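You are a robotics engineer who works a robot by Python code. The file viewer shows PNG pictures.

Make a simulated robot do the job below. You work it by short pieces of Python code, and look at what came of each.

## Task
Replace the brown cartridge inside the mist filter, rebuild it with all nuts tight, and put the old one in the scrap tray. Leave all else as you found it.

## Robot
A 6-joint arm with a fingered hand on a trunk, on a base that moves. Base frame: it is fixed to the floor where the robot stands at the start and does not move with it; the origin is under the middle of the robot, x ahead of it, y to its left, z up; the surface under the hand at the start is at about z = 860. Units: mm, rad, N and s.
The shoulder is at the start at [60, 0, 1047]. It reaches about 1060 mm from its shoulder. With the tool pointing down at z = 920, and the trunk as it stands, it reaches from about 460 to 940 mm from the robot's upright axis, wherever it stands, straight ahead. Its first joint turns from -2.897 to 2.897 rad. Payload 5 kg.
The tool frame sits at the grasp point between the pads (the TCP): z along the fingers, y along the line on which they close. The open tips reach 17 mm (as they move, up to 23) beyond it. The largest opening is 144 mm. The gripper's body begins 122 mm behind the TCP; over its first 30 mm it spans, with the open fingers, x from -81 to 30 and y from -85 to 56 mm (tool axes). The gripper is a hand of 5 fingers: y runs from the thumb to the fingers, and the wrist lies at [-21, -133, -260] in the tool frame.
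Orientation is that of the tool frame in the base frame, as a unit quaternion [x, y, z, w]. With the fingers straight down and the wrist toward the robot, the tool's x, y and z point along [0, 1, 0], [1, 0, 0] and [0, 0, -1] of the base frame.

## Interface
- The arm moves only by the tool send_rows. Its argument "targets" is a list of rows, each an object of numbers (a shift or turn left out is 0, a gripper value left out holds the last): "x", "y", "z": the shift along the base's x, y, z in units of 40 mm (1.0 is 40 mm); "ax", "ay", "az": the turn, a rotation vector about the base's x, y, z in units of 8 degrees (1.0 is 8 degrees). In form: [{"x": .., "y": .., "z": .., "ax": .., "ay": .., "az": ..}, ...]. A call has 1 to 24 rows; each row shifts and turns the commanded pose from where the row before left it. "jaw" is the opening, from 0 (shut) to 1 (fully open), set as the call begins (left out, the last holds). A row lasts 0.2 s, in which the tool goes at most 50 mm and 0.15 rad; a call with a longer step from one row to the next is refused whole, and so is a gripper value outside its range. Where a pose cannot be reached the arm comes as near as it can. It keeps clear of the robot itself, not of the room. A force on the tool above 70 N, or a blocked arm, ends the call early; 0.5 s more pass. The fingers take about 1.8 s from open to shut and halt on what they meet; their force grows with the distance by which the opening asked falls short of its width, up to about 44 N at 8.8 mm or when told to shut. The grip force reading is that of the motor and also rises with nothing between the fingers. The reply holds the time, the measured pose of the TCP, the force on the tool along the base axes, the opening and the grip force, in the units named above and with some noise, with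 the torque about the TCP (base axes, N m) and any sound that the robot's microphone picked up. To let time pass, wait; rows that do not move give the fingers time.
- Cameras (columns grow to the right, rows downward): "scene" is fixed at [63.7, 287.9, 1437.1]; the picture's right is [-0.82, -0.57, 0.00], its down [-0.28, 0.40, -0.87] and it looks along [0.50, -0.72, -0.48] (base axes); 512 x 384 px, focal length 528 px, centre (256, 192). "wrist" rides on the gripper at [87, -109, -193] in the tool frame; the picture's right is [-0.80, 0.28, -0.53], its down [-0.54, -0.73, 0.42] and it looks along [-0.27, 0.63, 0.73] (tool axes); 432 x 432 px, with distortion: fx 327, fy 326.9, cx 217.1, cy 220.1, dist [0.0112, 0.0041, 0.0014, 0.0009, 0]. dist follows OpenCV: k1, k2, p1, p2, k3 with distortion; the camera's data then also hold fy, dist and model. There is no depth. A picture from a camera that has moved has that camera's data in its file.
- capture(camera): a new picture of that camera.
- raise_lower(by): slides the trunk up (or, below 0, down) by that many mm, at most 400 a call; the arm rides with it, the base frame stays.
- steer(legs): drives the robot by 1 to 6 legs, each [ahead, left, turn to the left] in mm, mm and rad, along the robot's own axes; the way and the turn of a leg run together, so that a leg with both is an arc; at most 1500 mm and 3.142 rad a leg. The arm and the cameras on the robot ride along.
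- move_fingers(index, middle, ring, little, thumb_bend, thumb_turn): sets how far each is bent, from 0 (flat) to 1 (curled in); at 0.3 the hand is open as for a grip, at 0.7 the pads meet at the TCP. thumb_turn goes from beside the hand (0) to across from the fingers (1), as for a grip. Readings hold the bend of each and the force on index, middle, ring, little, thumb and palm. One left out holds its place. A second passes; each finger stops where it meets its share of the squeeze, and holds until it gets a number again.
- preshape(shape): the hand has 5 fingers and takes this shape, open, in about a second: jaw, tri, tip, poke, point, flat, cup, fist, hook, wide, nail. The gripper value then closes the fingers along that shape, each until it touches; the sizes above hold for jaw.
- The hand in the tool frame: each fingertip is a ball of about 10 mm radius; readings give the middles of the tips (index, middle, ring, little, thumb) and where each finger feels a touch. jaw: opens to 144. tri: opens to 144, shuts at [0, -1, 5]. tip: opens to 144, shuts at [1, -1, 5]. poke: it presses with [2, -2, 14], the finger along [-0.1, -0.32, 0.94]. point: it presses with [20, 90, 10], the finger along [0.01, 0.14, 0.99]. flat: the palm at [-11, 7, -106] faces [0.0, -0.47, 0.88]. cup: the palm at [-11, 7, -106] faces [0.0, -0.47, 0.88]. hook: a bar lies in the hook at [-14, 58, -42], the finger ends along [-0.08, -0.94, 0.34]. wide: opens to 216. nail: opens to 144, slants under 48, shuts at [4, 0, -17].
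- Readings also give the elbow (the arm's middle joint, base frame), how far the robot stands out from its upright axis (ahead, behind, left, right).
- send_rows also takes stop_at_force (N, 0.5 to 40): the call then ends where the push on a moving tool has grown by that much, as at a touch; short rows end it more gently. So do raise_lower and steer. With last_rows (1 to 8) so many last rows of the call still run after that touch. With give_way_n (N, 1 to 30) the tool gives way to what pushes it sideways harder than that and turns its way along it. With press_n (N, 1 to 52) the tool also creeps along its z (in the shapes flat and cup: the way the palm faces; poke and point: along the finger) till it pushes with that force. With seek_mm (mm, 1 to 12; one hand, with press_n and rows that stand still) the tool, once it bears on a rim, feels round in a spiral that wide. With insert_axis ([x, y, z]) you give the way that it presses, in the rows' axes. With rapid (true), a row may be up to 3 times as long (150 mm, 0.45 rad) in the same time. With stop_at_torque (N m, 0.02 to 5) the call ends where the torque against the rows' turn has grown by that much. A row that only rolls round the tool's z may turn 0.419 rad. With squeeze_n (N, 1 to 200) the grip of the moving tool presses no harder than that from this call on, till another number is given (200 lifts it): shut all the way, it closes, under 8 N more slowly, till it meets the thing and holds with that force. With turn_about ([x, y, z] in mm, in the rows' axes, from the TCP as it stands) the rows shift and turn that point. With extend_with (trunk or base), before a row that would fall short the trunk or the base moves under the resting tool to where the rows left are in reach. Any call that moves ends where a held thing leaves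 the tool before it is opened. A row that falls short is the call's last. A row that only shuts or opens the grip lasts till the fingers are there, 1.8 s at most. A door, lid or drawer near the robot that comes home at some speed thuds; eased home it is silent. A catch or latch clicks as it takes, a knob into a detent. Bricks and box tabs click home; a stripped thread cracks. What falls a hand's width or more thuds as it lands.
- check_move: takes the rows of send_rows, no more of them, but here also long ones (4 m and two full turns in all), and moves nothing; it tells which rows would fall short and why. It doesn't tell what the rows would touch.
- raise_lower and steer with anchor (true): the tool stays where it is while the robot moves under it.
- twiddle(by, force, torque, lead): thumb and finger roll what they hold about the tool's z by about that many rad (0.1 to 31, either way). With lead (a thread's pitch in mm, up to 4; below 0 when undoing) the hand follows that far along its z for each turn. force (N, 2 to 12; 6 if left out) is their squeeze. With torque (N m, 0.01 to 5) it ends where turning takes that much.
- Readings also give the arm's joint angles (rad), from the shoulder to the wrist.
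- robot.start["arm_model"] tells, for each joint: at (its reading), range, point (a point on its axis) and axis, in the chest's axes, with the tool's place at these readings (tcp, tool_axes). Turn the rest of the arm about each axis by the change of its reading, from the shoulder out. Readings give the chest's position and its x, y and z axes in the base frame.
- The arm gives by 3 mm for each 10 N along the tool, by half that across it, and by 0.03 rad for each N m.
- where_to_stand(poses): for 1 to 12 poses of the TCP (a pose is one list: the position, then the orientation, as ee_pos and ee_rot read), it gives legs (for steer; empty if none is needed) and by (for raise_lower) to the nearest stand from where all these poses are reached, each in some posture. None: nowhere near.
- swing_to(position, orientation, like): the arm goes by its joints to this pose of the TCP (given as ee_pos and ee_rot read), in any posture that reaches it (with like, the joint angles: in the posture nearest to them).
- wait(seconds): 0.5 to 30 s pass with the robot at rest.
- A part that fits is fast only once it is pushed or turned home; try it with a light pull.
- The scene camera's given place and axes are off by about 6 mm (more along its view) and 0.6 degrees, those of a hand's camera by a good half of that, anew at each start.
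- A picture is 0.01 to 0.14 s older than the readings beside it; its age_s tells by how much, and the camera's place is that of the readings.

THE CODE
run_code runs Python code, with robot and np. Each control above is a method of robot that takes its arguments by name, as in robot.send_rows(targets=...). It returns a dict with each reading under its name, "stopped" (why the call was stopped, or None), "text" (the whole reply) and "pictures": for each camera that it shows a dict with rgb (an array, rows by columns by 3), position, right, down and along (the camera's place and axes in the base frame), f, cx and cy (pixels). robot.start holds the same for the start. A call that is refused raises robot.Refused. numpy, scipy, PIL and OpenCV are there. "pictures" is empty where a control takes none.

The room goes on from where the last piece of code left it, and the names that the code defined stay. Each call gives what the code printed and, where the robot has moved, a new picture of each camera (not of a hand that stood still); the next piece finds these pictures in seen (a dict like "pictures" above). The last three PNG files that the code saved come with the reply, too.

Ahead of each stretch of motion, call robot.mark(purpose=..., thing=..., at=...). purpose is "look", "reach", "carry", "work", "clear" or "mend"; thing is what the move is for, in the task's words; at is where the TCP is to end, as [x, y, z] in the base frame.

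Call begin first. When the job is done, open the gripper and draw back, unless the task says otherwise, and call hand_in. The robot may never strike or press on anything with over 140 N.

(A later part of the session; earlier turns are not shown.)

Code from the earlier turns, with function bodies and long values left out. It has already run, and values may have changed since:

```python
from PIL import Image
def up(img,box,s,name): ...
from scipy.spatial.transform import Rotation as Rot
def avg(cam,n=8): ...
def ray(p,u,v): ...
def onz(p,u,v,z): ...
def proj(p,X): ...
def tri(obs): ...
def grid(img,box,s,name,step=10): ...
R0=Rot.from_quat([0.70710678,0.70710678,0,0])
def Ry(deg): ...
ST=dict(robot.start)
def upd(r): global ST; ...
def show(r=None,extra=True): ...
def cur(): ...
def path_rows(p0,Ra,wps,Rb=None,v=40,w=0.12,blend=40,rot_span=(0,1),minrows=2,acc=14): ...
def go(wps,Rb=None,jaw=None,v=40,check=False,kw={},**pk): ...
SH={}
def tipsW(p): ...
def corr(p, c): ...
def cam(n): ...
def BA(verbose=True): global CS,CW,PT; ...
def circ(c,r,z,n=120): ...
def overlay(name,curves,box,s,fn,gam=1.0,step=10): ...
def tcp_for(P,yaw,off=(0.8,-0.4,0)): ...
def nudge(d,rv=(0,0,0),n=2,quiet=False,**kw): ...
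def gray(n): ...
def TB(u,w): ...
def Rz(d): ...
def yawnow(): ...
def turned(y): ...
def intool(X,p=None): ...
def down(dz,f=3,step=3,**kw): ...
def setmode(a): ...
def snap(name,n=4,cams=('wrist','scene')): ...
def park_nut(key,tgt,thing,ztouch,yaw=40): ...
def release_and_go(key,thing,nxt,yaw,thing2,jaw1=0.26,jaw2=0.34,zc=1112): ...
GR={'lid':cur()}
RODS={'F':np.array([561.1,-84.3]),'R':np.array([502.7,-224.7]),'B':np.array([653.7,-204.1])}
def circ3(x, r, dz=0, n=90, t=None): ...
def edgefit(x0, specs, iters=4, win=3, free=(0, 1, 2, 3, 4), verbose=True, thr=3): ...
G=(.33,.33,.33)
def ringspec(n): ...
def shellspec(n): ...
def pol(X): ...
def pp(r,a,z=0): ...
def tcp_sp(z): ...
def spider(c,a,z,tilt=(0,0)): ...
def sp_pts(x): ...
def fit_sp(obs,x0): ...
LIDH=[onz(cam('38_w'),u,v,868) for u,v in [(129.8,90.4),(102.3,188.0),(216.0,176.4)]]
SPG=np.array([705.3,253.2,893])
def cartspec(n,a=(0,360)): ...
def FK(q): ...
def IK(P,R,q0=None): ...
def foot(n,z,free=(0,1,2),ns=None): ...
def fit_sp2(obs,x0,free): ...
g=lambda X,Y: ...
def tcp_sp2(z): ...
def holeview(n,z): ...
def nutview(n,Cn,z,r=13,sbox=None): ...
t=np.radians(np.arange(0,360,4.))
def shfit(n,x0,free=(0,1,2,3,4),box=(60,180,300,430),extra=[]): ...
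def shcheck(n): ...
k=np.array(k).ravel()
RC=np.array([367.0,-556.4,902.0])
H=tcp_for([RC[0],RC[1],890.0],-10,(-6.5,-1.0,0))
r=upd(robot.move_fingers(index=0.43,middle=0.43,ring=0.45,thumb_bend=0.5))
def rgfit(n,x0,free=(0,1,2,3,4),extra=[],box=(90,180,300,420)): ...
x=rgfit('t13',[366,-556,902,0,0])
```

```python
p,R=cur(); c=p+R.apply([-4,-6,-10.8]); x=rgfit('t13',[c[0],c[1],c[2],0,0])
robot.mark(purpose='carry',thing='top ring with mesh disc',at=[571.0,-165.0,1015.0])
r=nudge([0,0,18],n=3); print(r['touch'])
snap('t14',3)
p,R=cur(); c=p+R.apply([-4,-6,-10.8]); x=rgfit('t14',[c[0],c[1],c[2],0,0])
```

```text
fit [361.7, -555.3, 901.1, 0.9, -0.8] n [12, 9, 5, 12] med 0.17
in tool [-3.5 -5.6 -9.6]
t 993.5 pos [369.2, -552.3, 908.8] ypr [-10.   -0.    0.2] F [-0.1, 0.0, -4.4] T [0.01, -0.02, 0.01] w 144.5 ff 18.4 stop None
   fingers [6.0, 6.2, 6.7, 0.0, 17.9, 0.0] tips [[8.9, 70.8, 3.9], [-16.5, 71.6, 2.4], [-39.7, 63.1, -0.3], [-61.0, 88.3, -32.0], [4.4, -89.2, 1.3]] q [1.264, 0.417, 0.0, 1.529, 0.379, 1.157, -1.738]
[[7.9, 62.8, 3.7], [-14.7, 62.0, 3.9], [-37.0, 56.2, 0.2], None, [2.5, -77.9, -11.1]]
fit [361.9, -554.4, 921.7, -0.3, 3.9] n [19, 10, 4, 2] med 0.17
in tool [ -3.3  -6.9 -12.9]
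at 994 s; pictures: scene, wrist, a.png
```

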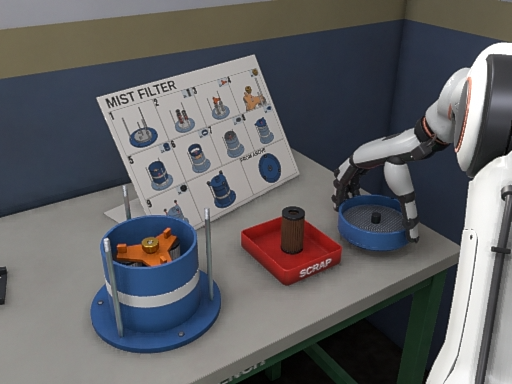

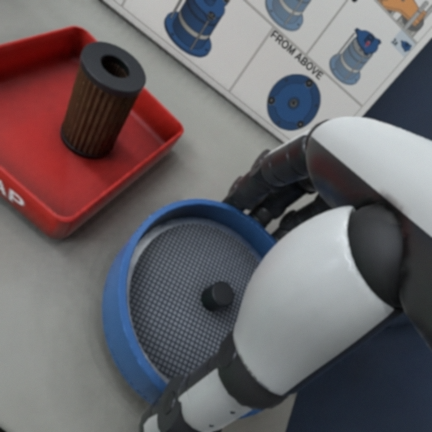

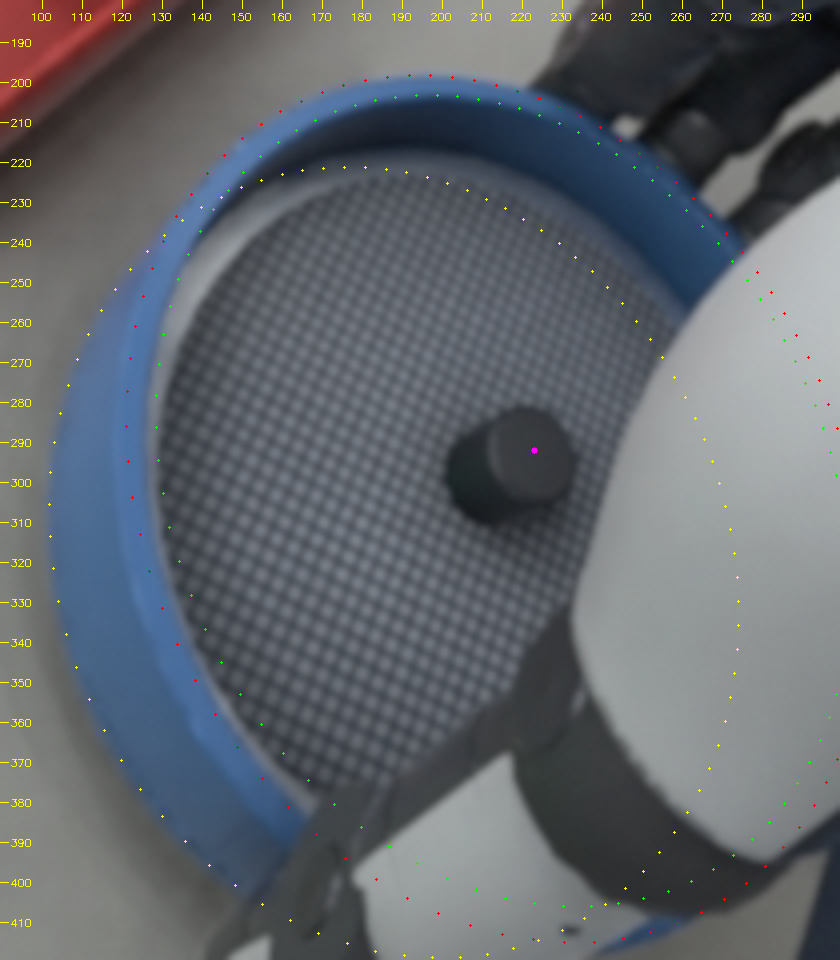

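```python
ROFF=np.array([-3.6,-6.6,-10.5]); p,R=cur()
H=tcp_for([573.2,-171.8,0],67,(ROFF[0],ROFF[1],0)); print(H)
go([[p[0],p[1],1020],[p[0]+60,p[1]+110,1120],[H[0],H[1],1120],[H[0],H[1],1085]],67,v=32,blend=45,rot_span=(0.15,0.85),acc=10)
print(ST['touch'])
snap('t15',3)
p,R=cur(); c=p+R.apply(ROFF)
x=rgfit('t15',[c[0],c[1],c[2],0,0],extra=[('t15_s',71.5,0,(-100,10),1,G),('t15_s',71.5,0,(130,200),-1,G)])
overlay('t15_s',[circ3(x,71.5,0,t=t),circ3(x,71.5,-36,t=t)],(60,130,230,290),6,'b.png',gam=0.8)
```

```text
[ 572.5 -164.3    0. ]
t 999.1 pos [572.1, -165.2, 1085.8] ypr [66.9 -0.3  0.2] F [0.0, -1.3, -4.8] T [0.05, -0.03, 0.0] w 144.3 ff 18.4 stop None
   fingers [6.0, 6.0, 6.7, 0.0, 17.6, 0.1] tips [[8.7, 70.9, 4.1], [-16.5, 71.6, 2.4], [-39.7, 63.1, -0.3], [-59.9, 89.0, -34.0], [4.4, -89.2, 1.3]] q [0.555, 0.33, 0.0, 1.22, -0.051, 2.063, -2.377]
[[8.0, 63.6, 4.3], [-15.6, 63.1, 2.9], [-37.1, 56.6, -0.5], None, [3.5, -78.0, -9.8]]
fit [572.9, -172.5, 1095.0, -0.5, -1.5] n [15, 16, 5, 8, 26, 18] med 0.27
in tool [-3.7 -6.4 -9.2]
at 999 s; pictures: scene, wrist, a.png, b.png
```

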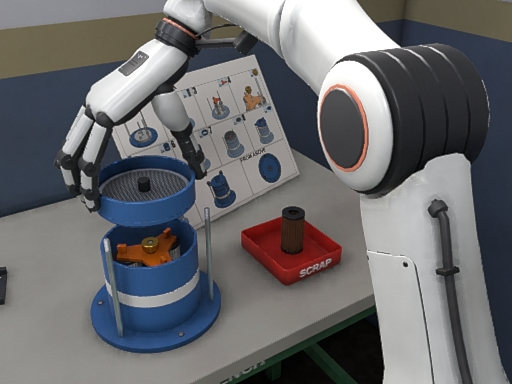

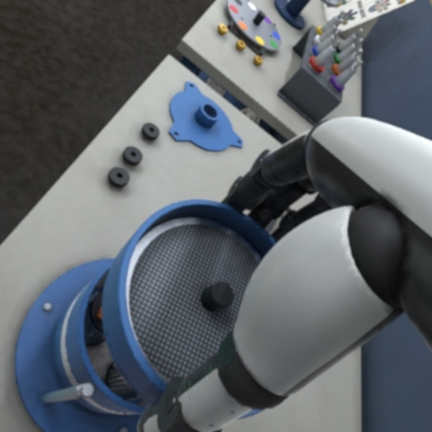

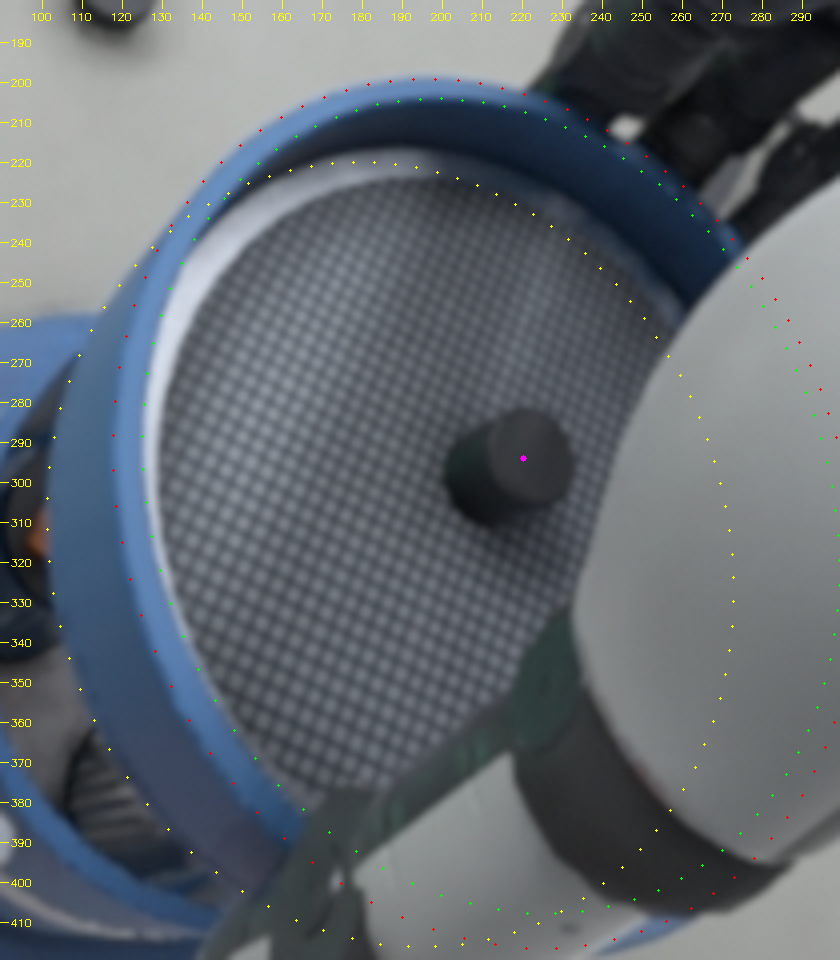

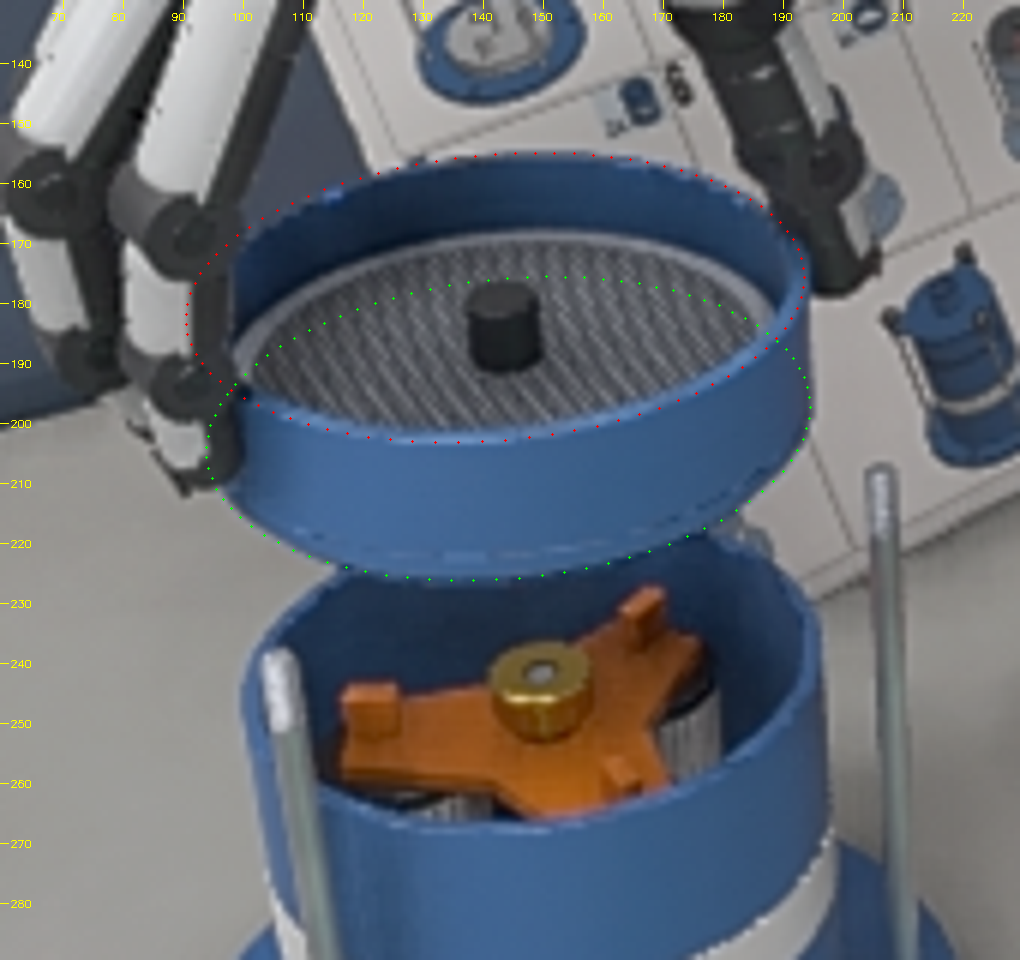

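```python
xs=edgefit([573.2,-171.3,989.3,0,0],[('t12_s',71.5,0,(-100,10),1,G),('t12_s',71.5,0,(110,220),-1,G),('t12_s',67.4,0,(110,200),1,G)],free=(0,1))
xs2=edgefit([573.2,-171.3,989.3,0,0],[('t15_w',67.4,0,(170,215),1,G),('t15_w',71.5,0,(170,215),-1,G),('t12_s',71.5,0,(-100,10),1,G),('t12_s',71.5,0,(110,220),-1,G)],free=(0,1,2))
p,R=cur(); ROFF=intool(x[:3])
Rb=Rot.from_rotvec(np.radians([0.4,1.3,0]))*R
H=np.array([xs[0],xs[1],1035.5])-Rb.apply(ROFF); print(H)
go([H+np.array([-0.4,-0.5,0])],Rb,v=14,acc=7,rot_span=(0,0.5))
snap('t16',3)
def rgcheck(n):
    p,R=cur(); c=p+R.apply(ROFF)
    x=rgfit(n,[c[0],c[1],c[2],0,0],extra=[(n+'_s',71.5,0,(-100,10),1,G),(n+'_s',71.5,0,(130,200),-1,G)])
    overlay(n+'_s',[circ3(x,71.5,0,t=t),circ3(x,71.5,-36,t=t),circ3(xs,71.5,0,t=t)],(80,170,220,300),7,'b.png',gam=0.8)
    print('bottom',circ3(x,0,-41,t=t[:1])); return x
x=rgcheck('t16')
```

```text
fit [573.4, -170.2, 989.3, 0.0, 0.0] n [28, 27, 22] med 0.31
fit [574.8, -171.3, 987.6, 0.0, 0.0] n [12, 5, 28, 28] med 0.3
[ 572.4 -162.8 1026.4]
t 1000.9 pos [571.3, -160.6, 1023.7] ypr [66.8  1.1  0.5] F [-1.3, -0.9, -3.5] T [0.04, 0.0, 0.0] w 144.3 ff 18.1 stop None
   fingers [5.9, 6.0, 6.7, 0.1, 17.6, 0.1] tips [[8.7, 70.9, 4.1], [-16.5, 71.6, 2.4], [-39.7, 63.1, -0.3], [-59.9, 89.0, -34.0], [4.4, -89.2, 1.3]] q [0.545, 0.333, 0.0, 1.365, 0.023, 1.906, -2.363]
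fit [572.4, -169.3, 1033.0, -0.1, -0.0] n [11, 17, 4, 9, 28, 18] med 0.2
in tool [-4.3 -7.6 -9.3]
bottom [[ 572.4 -169.4  992. ]]
at 1001 s; pictures: scene, wrist, a.png, b.png
```

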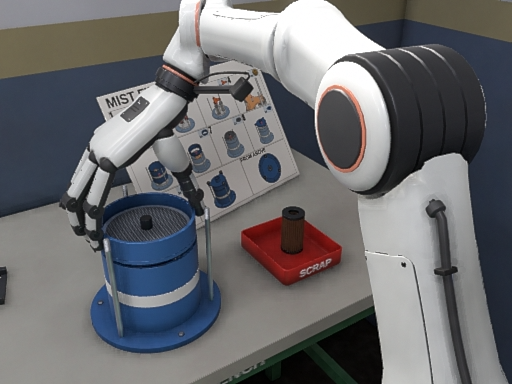

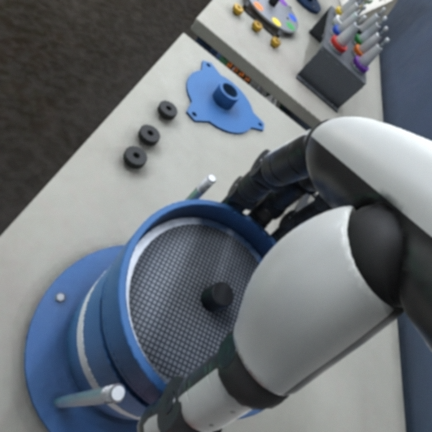

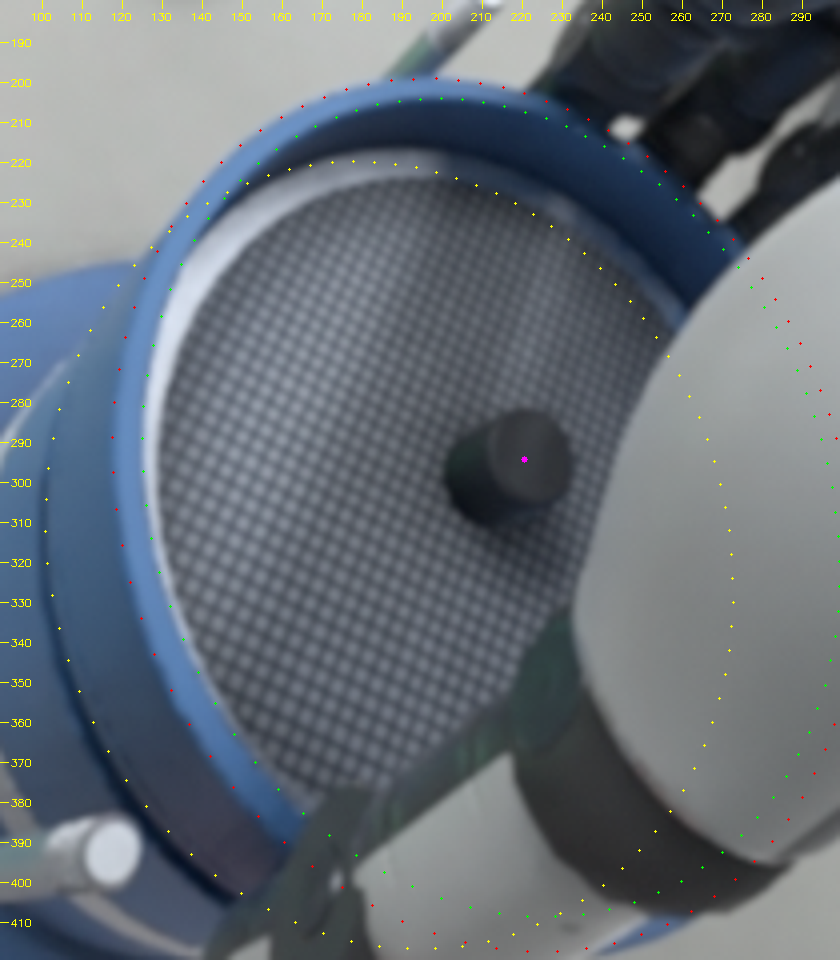

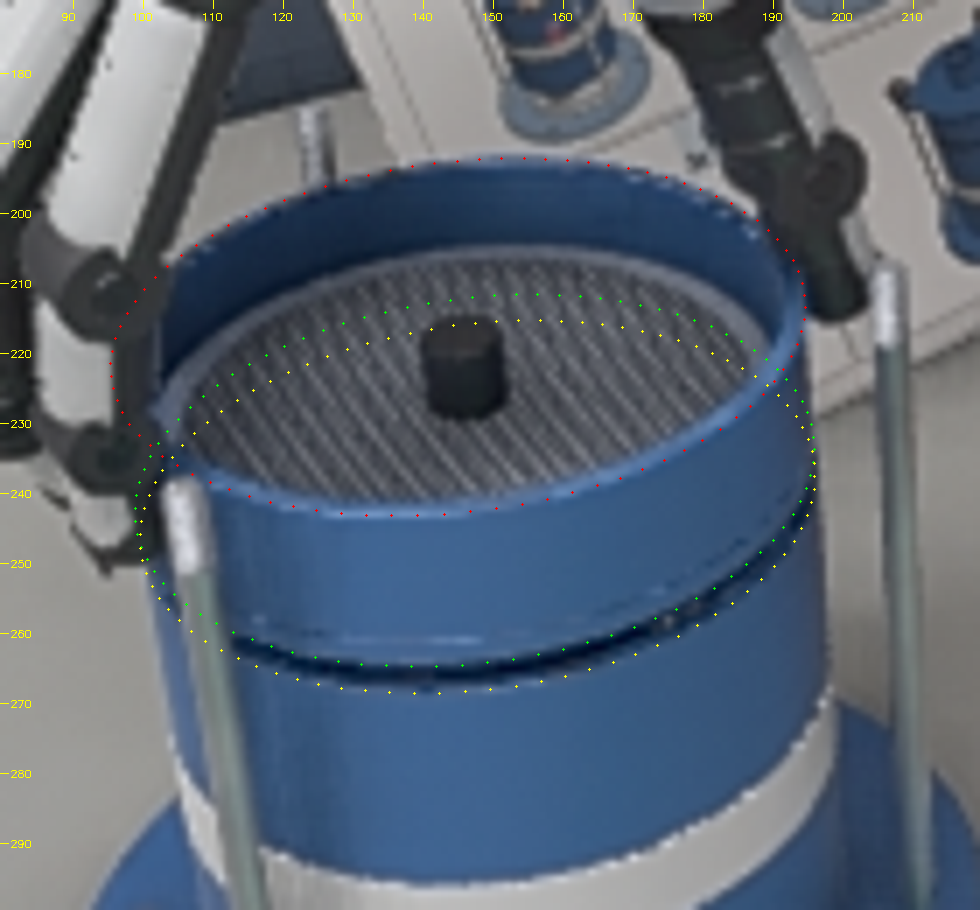

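```python
r=robot.send_rows(targets=[dict(x=0.3/40,y=-0.6/40,z=-1/40)]+[dict(z=-2/40)]*6,stop_at_force=6); upd(r); show(r)
snap('t17',3)
x=rgcheck('t17')
```

```text
t 1003.1 pos [572.2, -162.6, 1015.8] ypr [66.9  1.   0.4] F [0.7, 0.5, -1.5] T [0.1, -0.04, -0.01] w 144.4 ff 18.9 stop stopped in row 7: the force on the tool changed by as much as was asked; the commanded pose now lies on the row's line, as far along as the tool got
   fingers [5.8, 6.3, 6.8, 0.0, 17.8, 0.1] tips [[8.7, 70.9, 4.1], [-16.5, 71.6, 2.4], [-39.7, 63.1, -0.3], [-59.9, 89.0, -34.0], [4.4, -89.2, 1.3]] q [0.55, 0.337, 0.0, 1.379, 0.033, 1.888, -2.37]
fit [573.0, -170.6, 1025.4, -0.3, -0.6] n [13, 17, 5, 9, 26, 18] med 0.21
in tool [-3.7 -7.1 -9.7]
bottom [[ 573.4 -170.8  984.4]]
at 1003 s; pictures: scene, wrist, a.png, b.png
```

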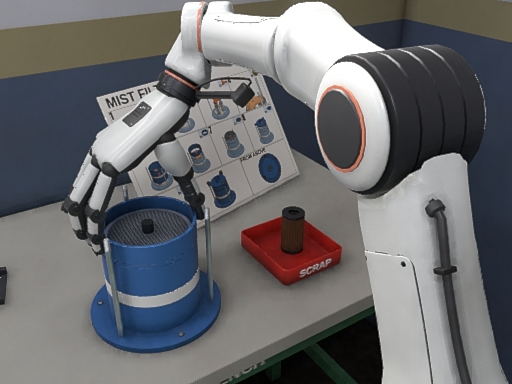

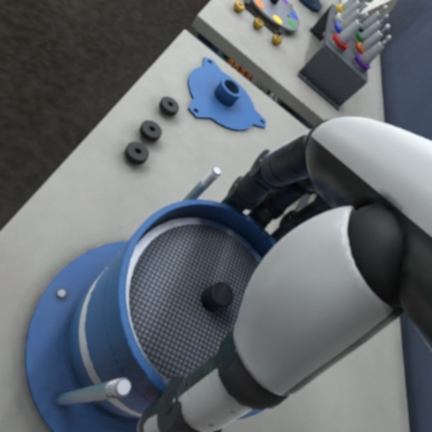

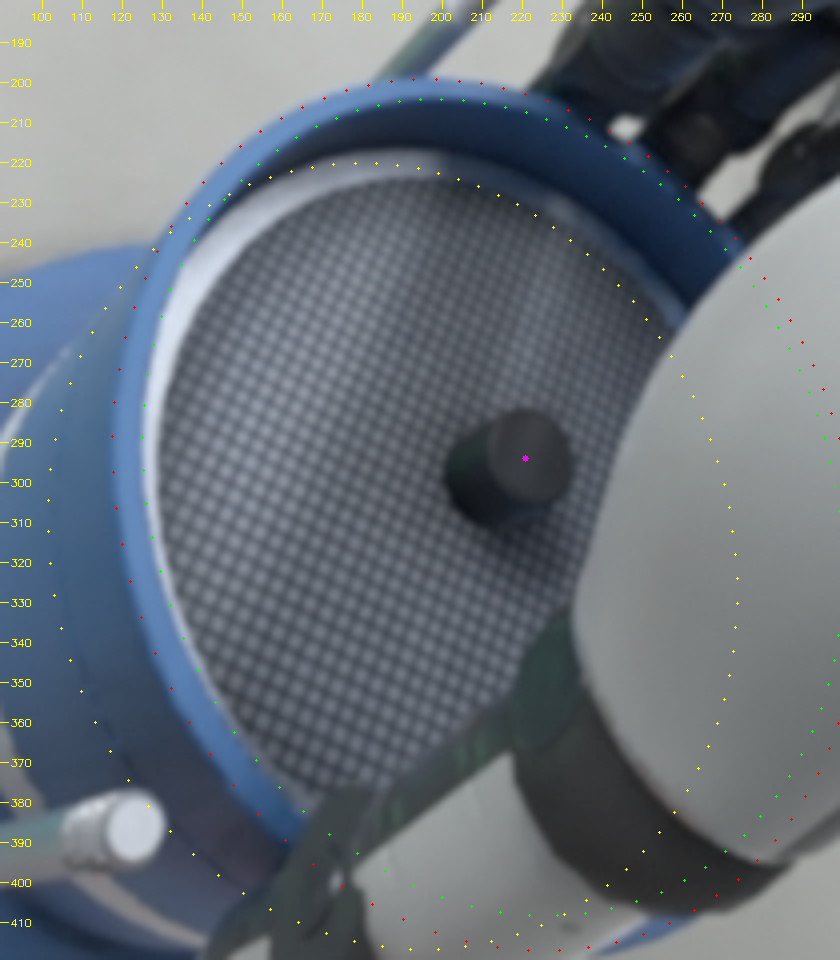

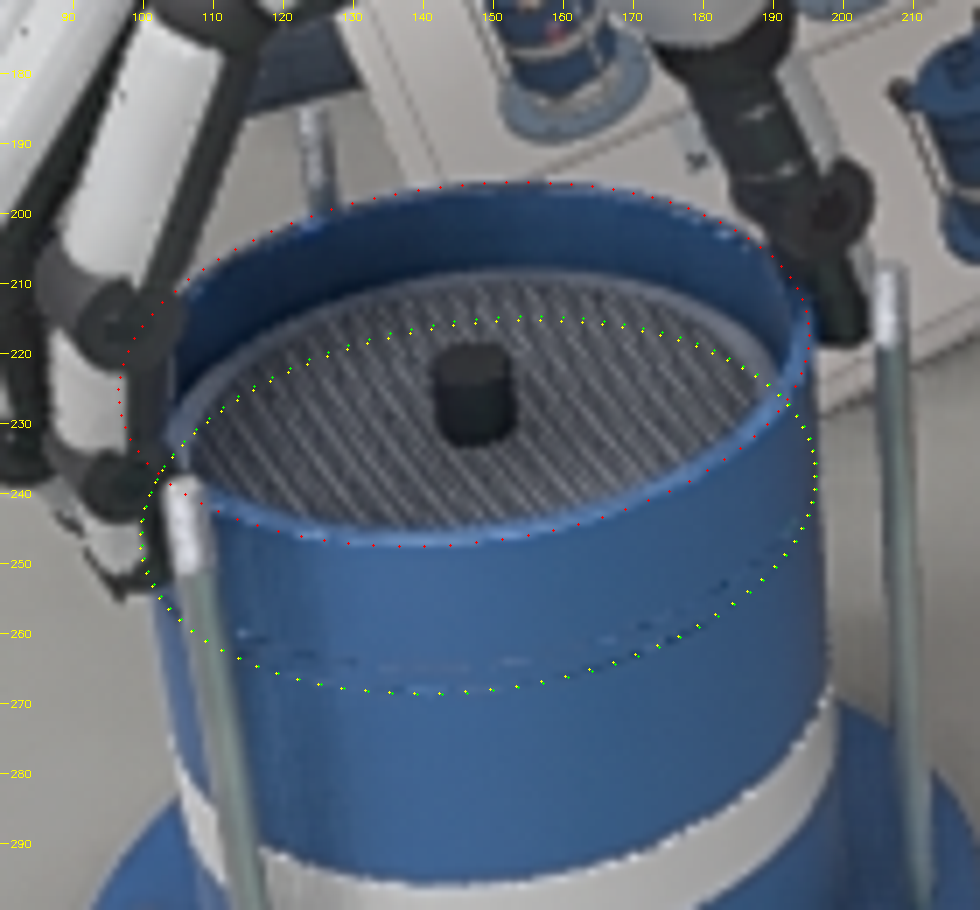

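```python
p,R=cur(); GR['ring_back']=(p,R)
robot.mark(purpose='clear',thing='top ring with mesh disc',at=[float(p[0]),float(p[1]),1095.0])
r=upd(robot.move_fingers(index=0.24,middle=0.25,ring=0.26,thumb_bend=0.19)); show(r)
assert max(r['finger forces'])<1
p,R=cur(); d=R.apply([0,-1.5,0])
H=np.array([705.8,254.0,935.0])
robot.mark(purpose='reach',thing='lid',at=[706.0,254.2,886.0])
go([[p[0]+d[0],p[1]+d[1],1115],[650,60,1100],[H[0],H[1],1010],H],49.8,blend=55,rot_span=(0.25,0.9))
r=upd(robot.preshape(shape='tri')); show(r)
snap('t18',3)
print(LIDH,SPG)
ims=[np.array(Image.fromarray(SH[k]['rgb'][170:350,80:230]).resize((600,720),Image.LANCZOS)) for k in ('22_s','t18_s')]
Image.fromarray(np.hstack(ims)).save('b.png')
```

```text
t 1004.3 pos [573.2, -162.1, 1015.3] ypr [66.9  1.   0.3] F [-1.0, -0.1, 1.0] T [-0.05, -0.02, -0.01] w 163.4 ff 0.2 stop None
   fingers [0.0, 0.0, 0.0, 0.0, 0.3, 0.1] tips [[10.2, 85.0, 3.2], [-16.2, 91.0, 4.2], [-41.0, 85.9, -1.6], [-59.9, 89.0, -34.0], [-2.0, -94.9, -1.9]] q [0.546, 0.337, 0.0, 1.381, 0.031, 1.885, -2.367]
t 1009.1 pos [706.9, 255.6, 936.7] ypr [50.  -0.3 -0.1] F [-0.5, 0.0, -0.7] T [0.0, -0.02, 0.05] w 174.0 ff 0.1 stop None
   fingers [0.0, 0.0, 0.0, 0.0, 0.0, 0.1] tips [[9.7, 94.0, -0.9], [-16.2, 93.9, 4.0], [-39.7, 90.6, -1.5], [-59.9, 89.0, -34.0], [-2.0, -94.8, -2.0]] q [-0.237, 0.445, 0.0, 1.417, 0.272, 0.934, -1.159]
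t 1010.0 pos [704.0, 255.5, 936.6] ypr [49.8 -0.2 -0.1] F [-0.5, 0.3, 0.7] T [0.01, -0.01, 0.01] w 136.5 ff 0.0 stop None
   fingers [0.1, 0.0, 0.1, 0.0, 0.1, 0.0] tips [[12.1, 82.3, 4.3], [-13.3, 82.7, 5.0], [-37.0, -10.4, -70.8], [-52.0, -11.6, -79.1], [-0.4, -83.0, 3.4]] q [-0.237, 0.442, 0.0, 1.422, 0.272, 0.93, -1.157]
[array([679.5, 335.5, 868. ]), array([645.8, 188.3, 868. ]), array([790.7, 233.4, 868. ])] [705.3 253.2 893. ]
at 1013 s; pictures: scene, wrist, b.png
```

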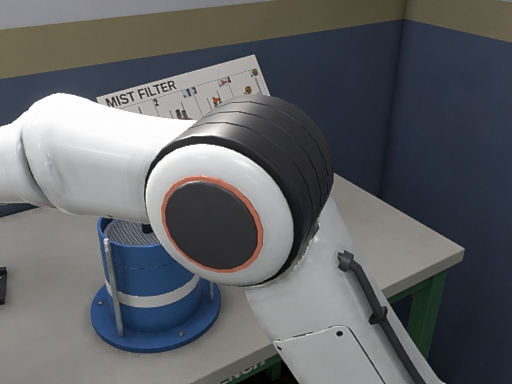

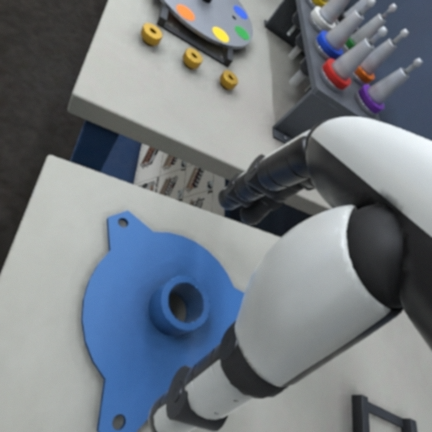

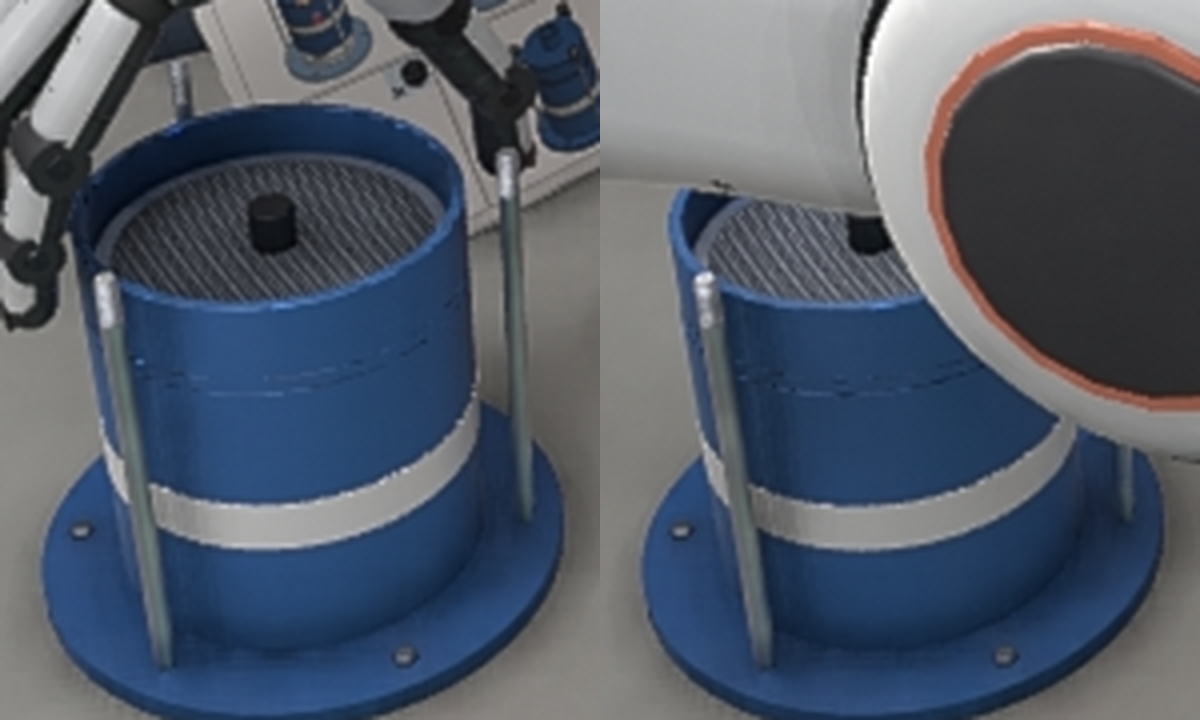

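```python
overlay('t18_w',[circ(SPG,21.5,893,40),[list(h) for h in LIDH],circ(SPG,71.5,868,90)],(70,200,260,432),5,'a.png',gam=0.8)
a=np.hstack([SH[k]['rgb'] for k in ('18_w','19_w')]); Image.fromarray(a).resize((1728,864),Image.LANCZOS).save('b.png')
print(SH['18_w'].keys())
```

```text
dict_keys(['position', 'right', 'down', 'along', 'f', 'cx', 'cy', 'fy', 'dist', 'model', 'age_s', 'rgb', 'ee_pos', 'ee_rot', 'tips', 'given'])
at 1013 s; pictures: a.png, b.png
```

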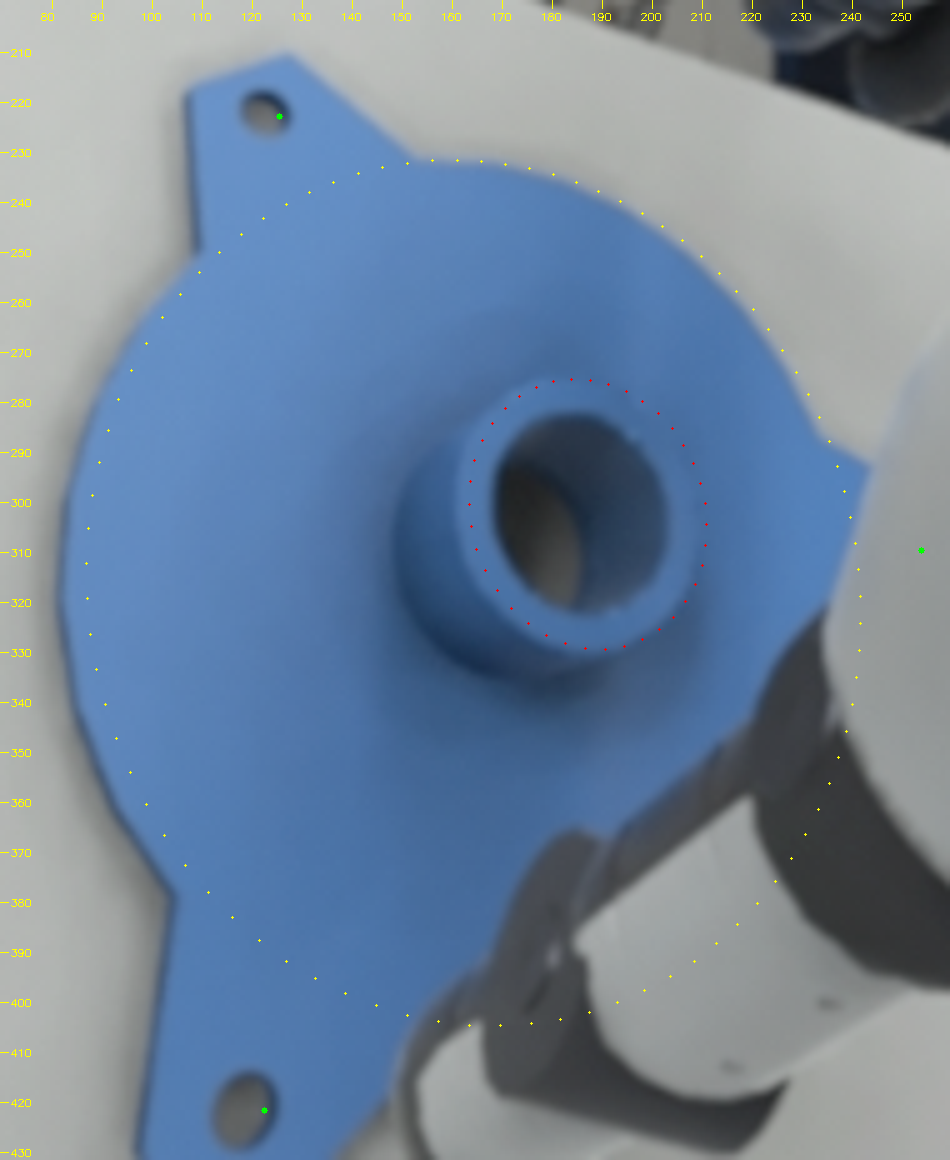

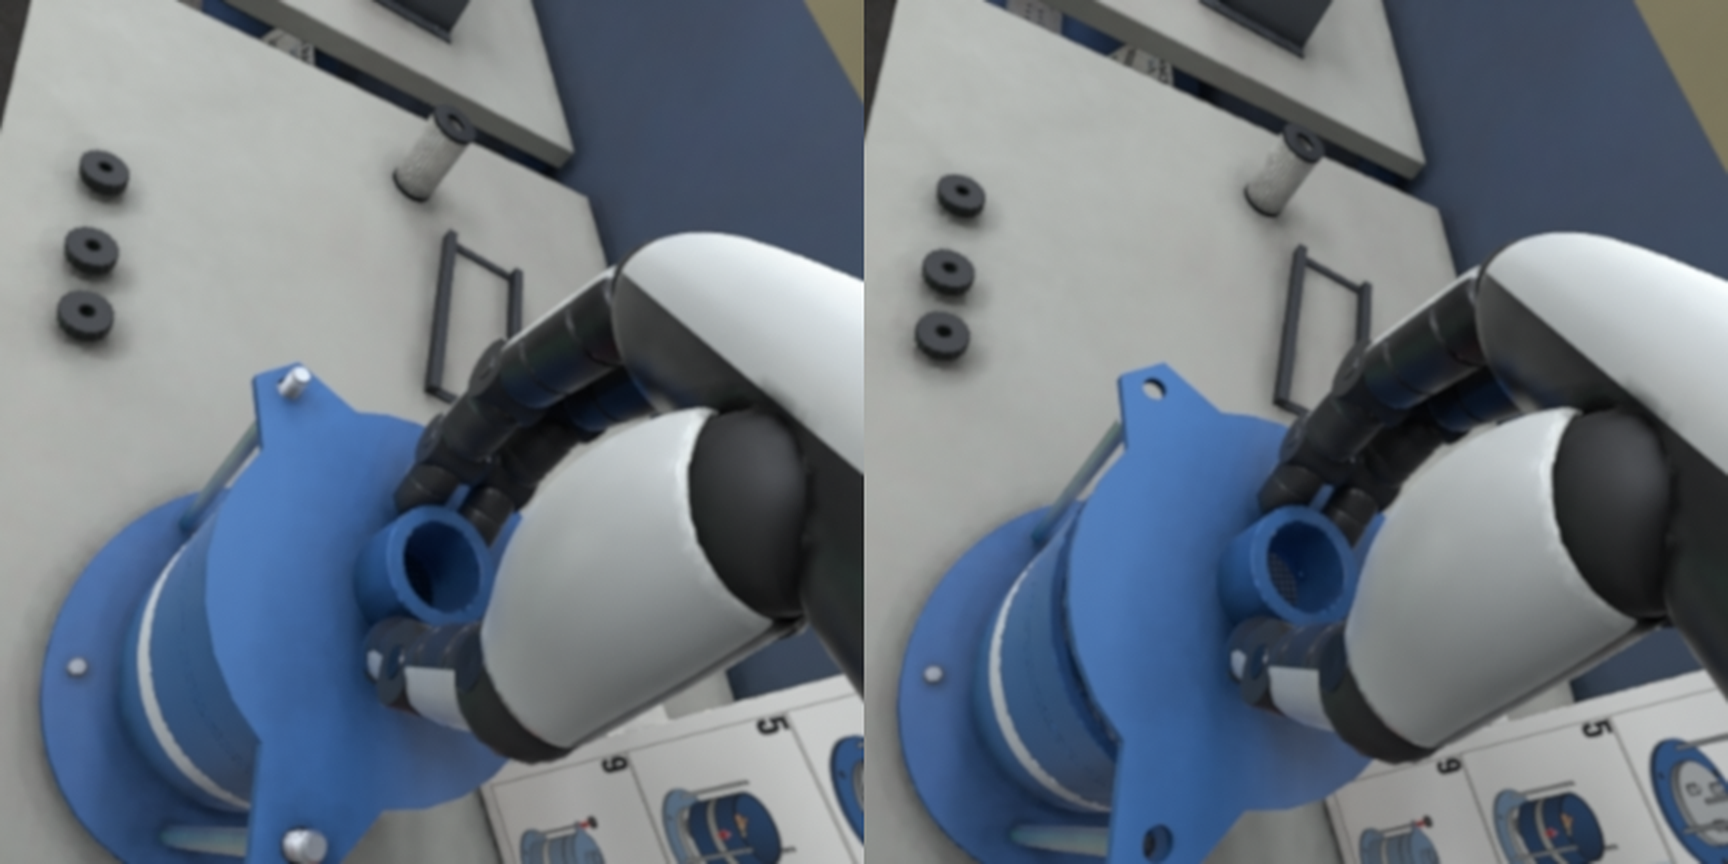

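```python
pc=cam('t18_w')
h1=np.ravel(onz(pc,122.8,222,868)); h2=np.ravel(onz(pc,118.5,421.5,868)); sp=np.ravel(onz(pc,185.7,302,893))
print(h1,h2,sp,np.linalg.norm(h1-h2))
m=(h1+h2)/2; u=(h1-h2)/np.linalg.norm(h1-h2); nrm=np.array([u[1],-u[0],0]); cen=m+nrm*44; print('centre from holes',cen, np.degrees(np.arctan2(*(h1-cen)[1::-1])))
# spigot in tool in the original hold
p18=cam('18_w'); R18=Rot.from_quat(SH['18_w']['ee_rot']); P18=np.array(SH['18_w']['ee_pos'])
sp18=np.ravel(onz(p18,218.5,282.5,1058)); print('orig spigot',sp18,R18.inv().apply(sp18-P18))
```

```text
[677.2 336.4 868. ] [643.3 189.4 868. ] [703.  253.2 893. ] 150.85588489007677
centre from holes [703.1 253.  868. ] 107.27623643156429
orig spigot [ 569.8 -169.7 1058. ] [ 1.9 -2.7 -7.4]
at 1013 s; pictures: none, as the robot has not moved
```

```python
SP=np.array([703.0,253.1,893.0])
H=tcp_for([SP[0],SP[1],885.8],49.8,(1.2,-2.2,0)); print(H)
go([H],49.8,jaw=0.45,v=16,acc=8,kw=dict(squeeze_n=20))
print(intool(SP))
snap('t19',2,('wrist',))
```

```text
[705.3 254.  885.8]
t 1017.1 pos [707.7, 252.8, 884.1] ypr [50.   0.3  0.2] F [0.6, -1.0, 0.7] T [-0.01, -0.02, 0.05] w 65.8 ff 0.1 stop None
   fingers [0.0, 0.1, 0.0, 0.1, 0.0, 0.0] tips [[12.2, 42.7, 6.3], [-12.8, 42.6, 4.2], [-34.9, -10.2, -78.7], [-51.7, -12.1, -87.7], [0.1, -42.9, 3.0]] q [-0.229, 0.489, 0.0, 1.484, 0.37, 0.836, -1.222]
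[ 3.9 -2.8 -8.9]
at 1017 s; pictures: scene, wrist
```

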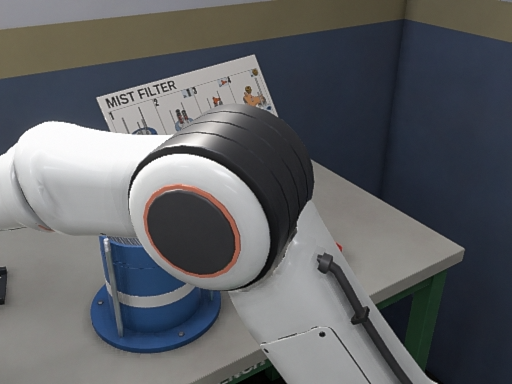

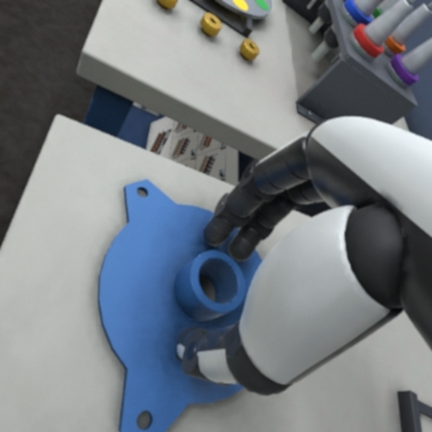

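```python
r=nudge([-0.8,0.5,0.8],n=3,jaw=0.0,squeeze_n=20)
r=nudge([0,0,0],n=2); print(r['touch'])
snap('t20',2,('wrist',))
robot.mark(purpose='carry',thing='lid',at=[573.0,-169.5,1050.5])
r=nudge([0,0,20],n=3); print(r['touch'])
snap('t21',3,('wrist',))
a=np.hstack([SH[k]['rgb'][160:432,80:290] for k in ('19_w','t20_w','t21_w')]); Image.fromarray(a).resize((1890,816),Image.LANCZOS).save('b.png')
```

```text
t 1019.9 pos [707.1, 252.7, 884.2] ypr [50.   0.3  0.2] F [-0.2, 0.8, -0.3] T [0.0, 0.02, -0.01] w 35.4 ff 19.9 stop None
   fingers [9.2, 7.9, 0.0, 0.0, 17.2, 0.1] tips [[13.2, 27.5, 5.8], [-12.3, 26.1, 4.9], [-36.0, -9.2, -92.8], [-52.2, -8.9, -99.1], [-0.7, -29.3, 4.2]] q [-0.229, 0.487, 0.0, 1.485, 0.37, 0.836, -1.22]
t 1020.5 pos [707.0, 252.7, 884.2] ypr [50.   0.3  0.2] F [-0.5, 0.4, 0.0] T [-0.03, -0.01, 0.01] w 35.4 ff 20.4 stop None
   fingers [9.6, 7.8, 0.0, 0.1, 17.6, 0.0] tips [[13.2, 27.5, 5.8], [-12.5, 26.7, 5.0], [-35.8, -6.0, -92.0], [-52.6, -7.3, -100.1], [-0.7, -29.3, 4.2]] q [-0.229, 0.487, 0.0, 1.485, 0.37, 0.836, -1.22]
[[10.7, 20.0, 6.4], [-10.5, 19.1, 5.2], None, None, [0.9, -20.9, 4.1]]
t 1021.6 pos [706.1, 252.8, 906.1] ypr [50.   0.3  0.2] F [0.3, 0.1, -4.0] T [-0.04, 0.01, 0.01] w 35.4 ff 20.0 stop None
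   fingers [9.6, 7.9, 0.1, 0.1, 17.5, 0.0] tips [[13.2, 27.5, 5.8], [-12.5, 26.7, 5.0], [-35.8, -6.0, -92.0], [-52.6, -7.3, -100.1], [-0.7, -29.3, 4.2]] q [-0.23, 0.464, 0.0, 1.464, 0.333, 0.878, -1.197]
[[11.1, 20.1, 5.8], [-9.6, 19.0, 5.1], None, None, [2.4, -21.1, 4.5]]
at 1022 s; pictures: scene, wrist, b.png
```

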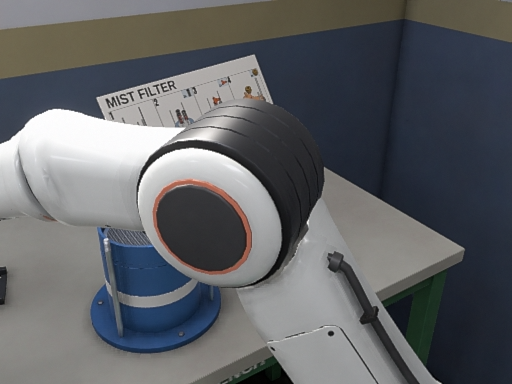

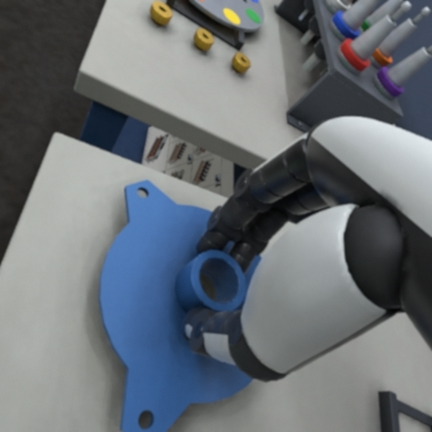

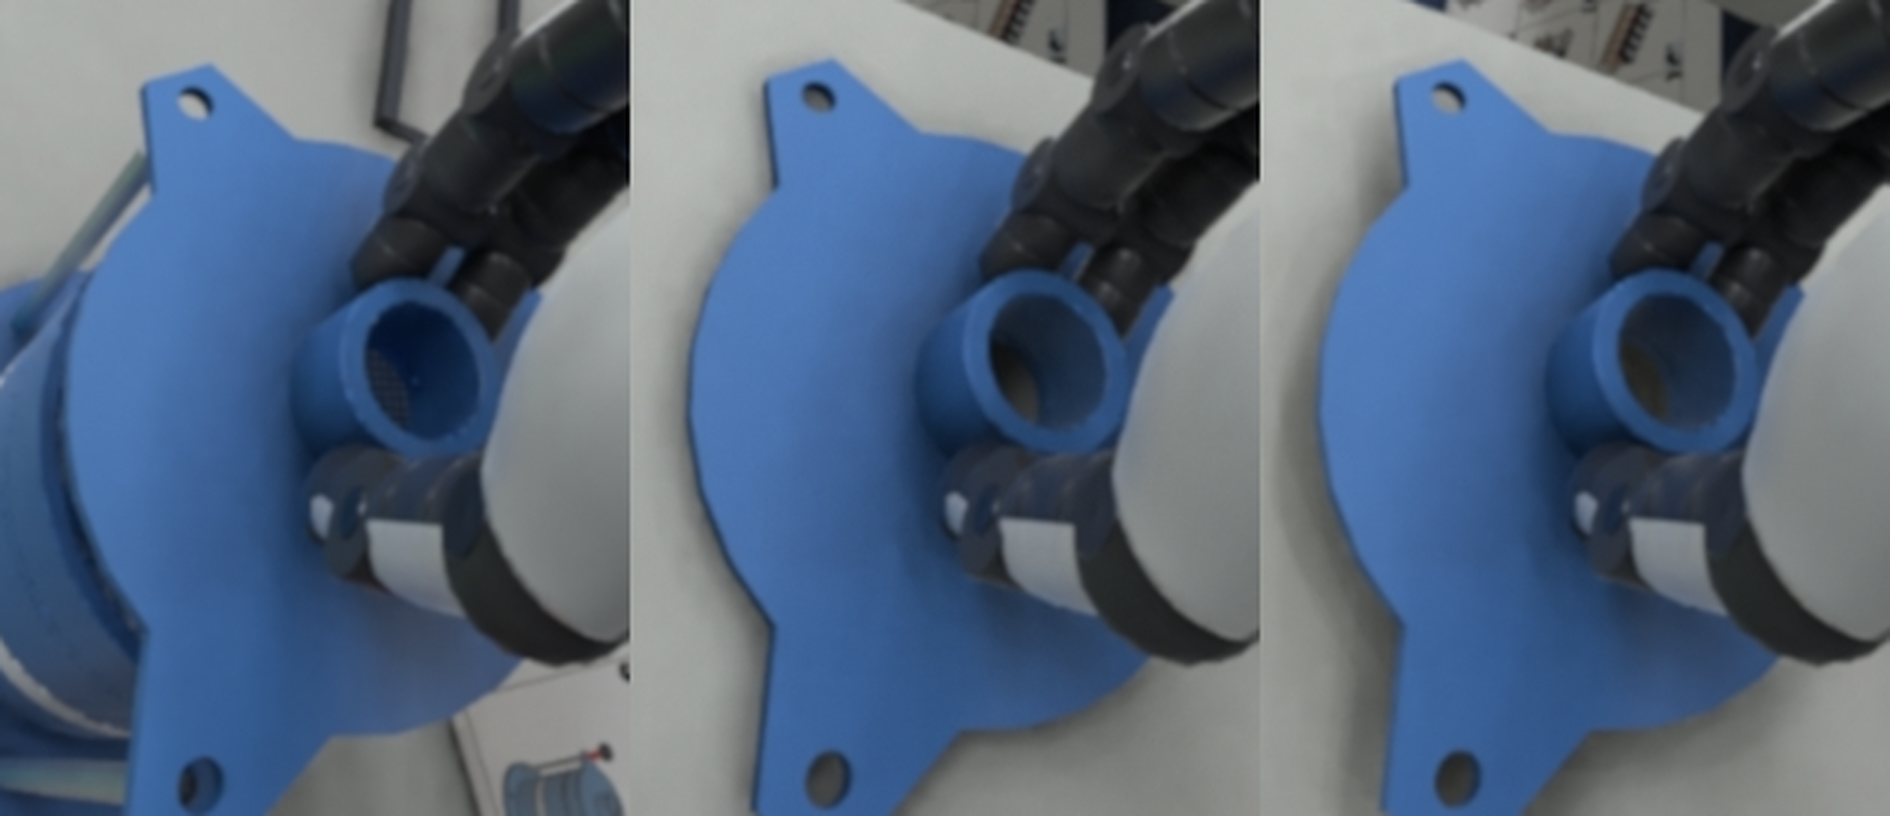

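```python
pc=cam('t20_w'); Rt=Rot.from_quat(SH['t20_w']['ee_rot']); Pt=np.array(SH['t20_w']['ee_pos'])
h1=np.ravel(onz(pc,142.9,192.5,868)); h2=np.ravel(onz(pc,146.0,419.5,868)); print(h1,h2,np.linalg.norm(h1-h2))
LH=[Rt.inv().apply(h-Pt) for h in (h1,h2)]; print(LH)
# original, in its own hold
pc=cam('19_w'); R19=Rot.from_quat(SH['19_w']['ee_rot']); P19=np.array(SH['19_w']['ee_pos']); print(P19)
z19=1032.5+P19[2]-P18[2]
o1=np.ravel(onz(pc,144.9,194.3,z19)); o2=np.ravel(onz(pc,146.8,421,z19)); print(o1,o2,np.linalg.norm(o1-o2),[R19.inv().apply(h-P19) for h in (o1,o2)])
print(RODS)
# pose that puts the two holes on rods F and R
F=np.array([561.2,-84.6]); Rr=np.array([503.3,-225.4])
a0=np.degrees(np.arctan2(*(h1-h2)[1::-1])); a1=np.degrees(np.arctan2(*(F-Rr)[::-1])); print(a0,a1)
Rb=Rz(a1-a0)*Rt
mid=Rb.apply((LH[0]+LH[1])/2); T=np.r_[(F+Rr)/2,0]-mid; print(T,(Rb*R0.inv()).as_euler('zyx',degrees=True))
```

```text
[678.2 336.3 868. ] [645.1 189.9 868. ] 150.0318639848686
[array([75.7, 45.5, 16.7]), array([  7. , -87.9,  16.3])]
[ 573.7 -171.3 1076.3]
[ 559.6  -86.4 1058.2] [ 501.4 -224.1 1058.2] 149.4708410566373 [array([74.1, 44. , 17.8]), array([  6.5, -89.3,  18.1])]
{'F': array([561.1, -84.3]), 'R': array([ 502.7, -224.7]), 'B': array([ 653.7, -204.1])}
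77.25716589277897 67.646477012784
[ 575.2 -172.8   16.2] [40.4  0.2  0.3]
at 1022 s; pictures: none, as the robot has not moved
```

```python
p,R=cur()
Rb=Rz(39.9-yawnow())*R
go([[p[0],p[1],1000],[660,110,1100],[573.0,-171.2,1100],[573.0,-171.2,1071]],Rb,v=34,blend=50,rot_span=(0.15,0.85),acc=10)
snap('t22',4)
def lidcmp(n):
    a=np.hstack([SH[k]['rgb'][170:220,120:170] for k in ('18_w','19_w',n+'_w')]); b=np.hstack([SH[k]['rgb'][390:432,120:170] for k in ('18_w','19_w',n+'_w')])
    Image.fromarray(np.vstack([a,b])).resize((1500,920),Image.LANCZOS).save('a.png')
    a=np.hstack([SH[k]['rgb'][165:275,85:225] for k in ('19_s',n+'_s')]); Image.fromarray(a).resize((1960,770),Image.LANCZOS).save('b.png')
lidcmp('t22')
```

```text
t 1026.9 pos [573.4, -172.0, 1071.1] ypr [39.9  0.4  0.3] F [-0.6, -0.2, -2.9] T [-0.02, 0.01, -0.01] w 34.1 ff 20.0 stop None
   fingers [10.7, 8.5, 0.1, 0.1, 17.6, 0.0] tips [[11.5, 27.7, 6.2], [-11.9, 25.4, 4.7], [-35.8, -6.0, -92.0], [-52.6, -7.3, -100.1], [-0.7, -29.3, 4.2]] q [0.572, 0.155, 0.0, 1.482, 0.155, 1.602, -1.84]
at 1027 s; pictures: scene, wrist, a.png, b.png
```

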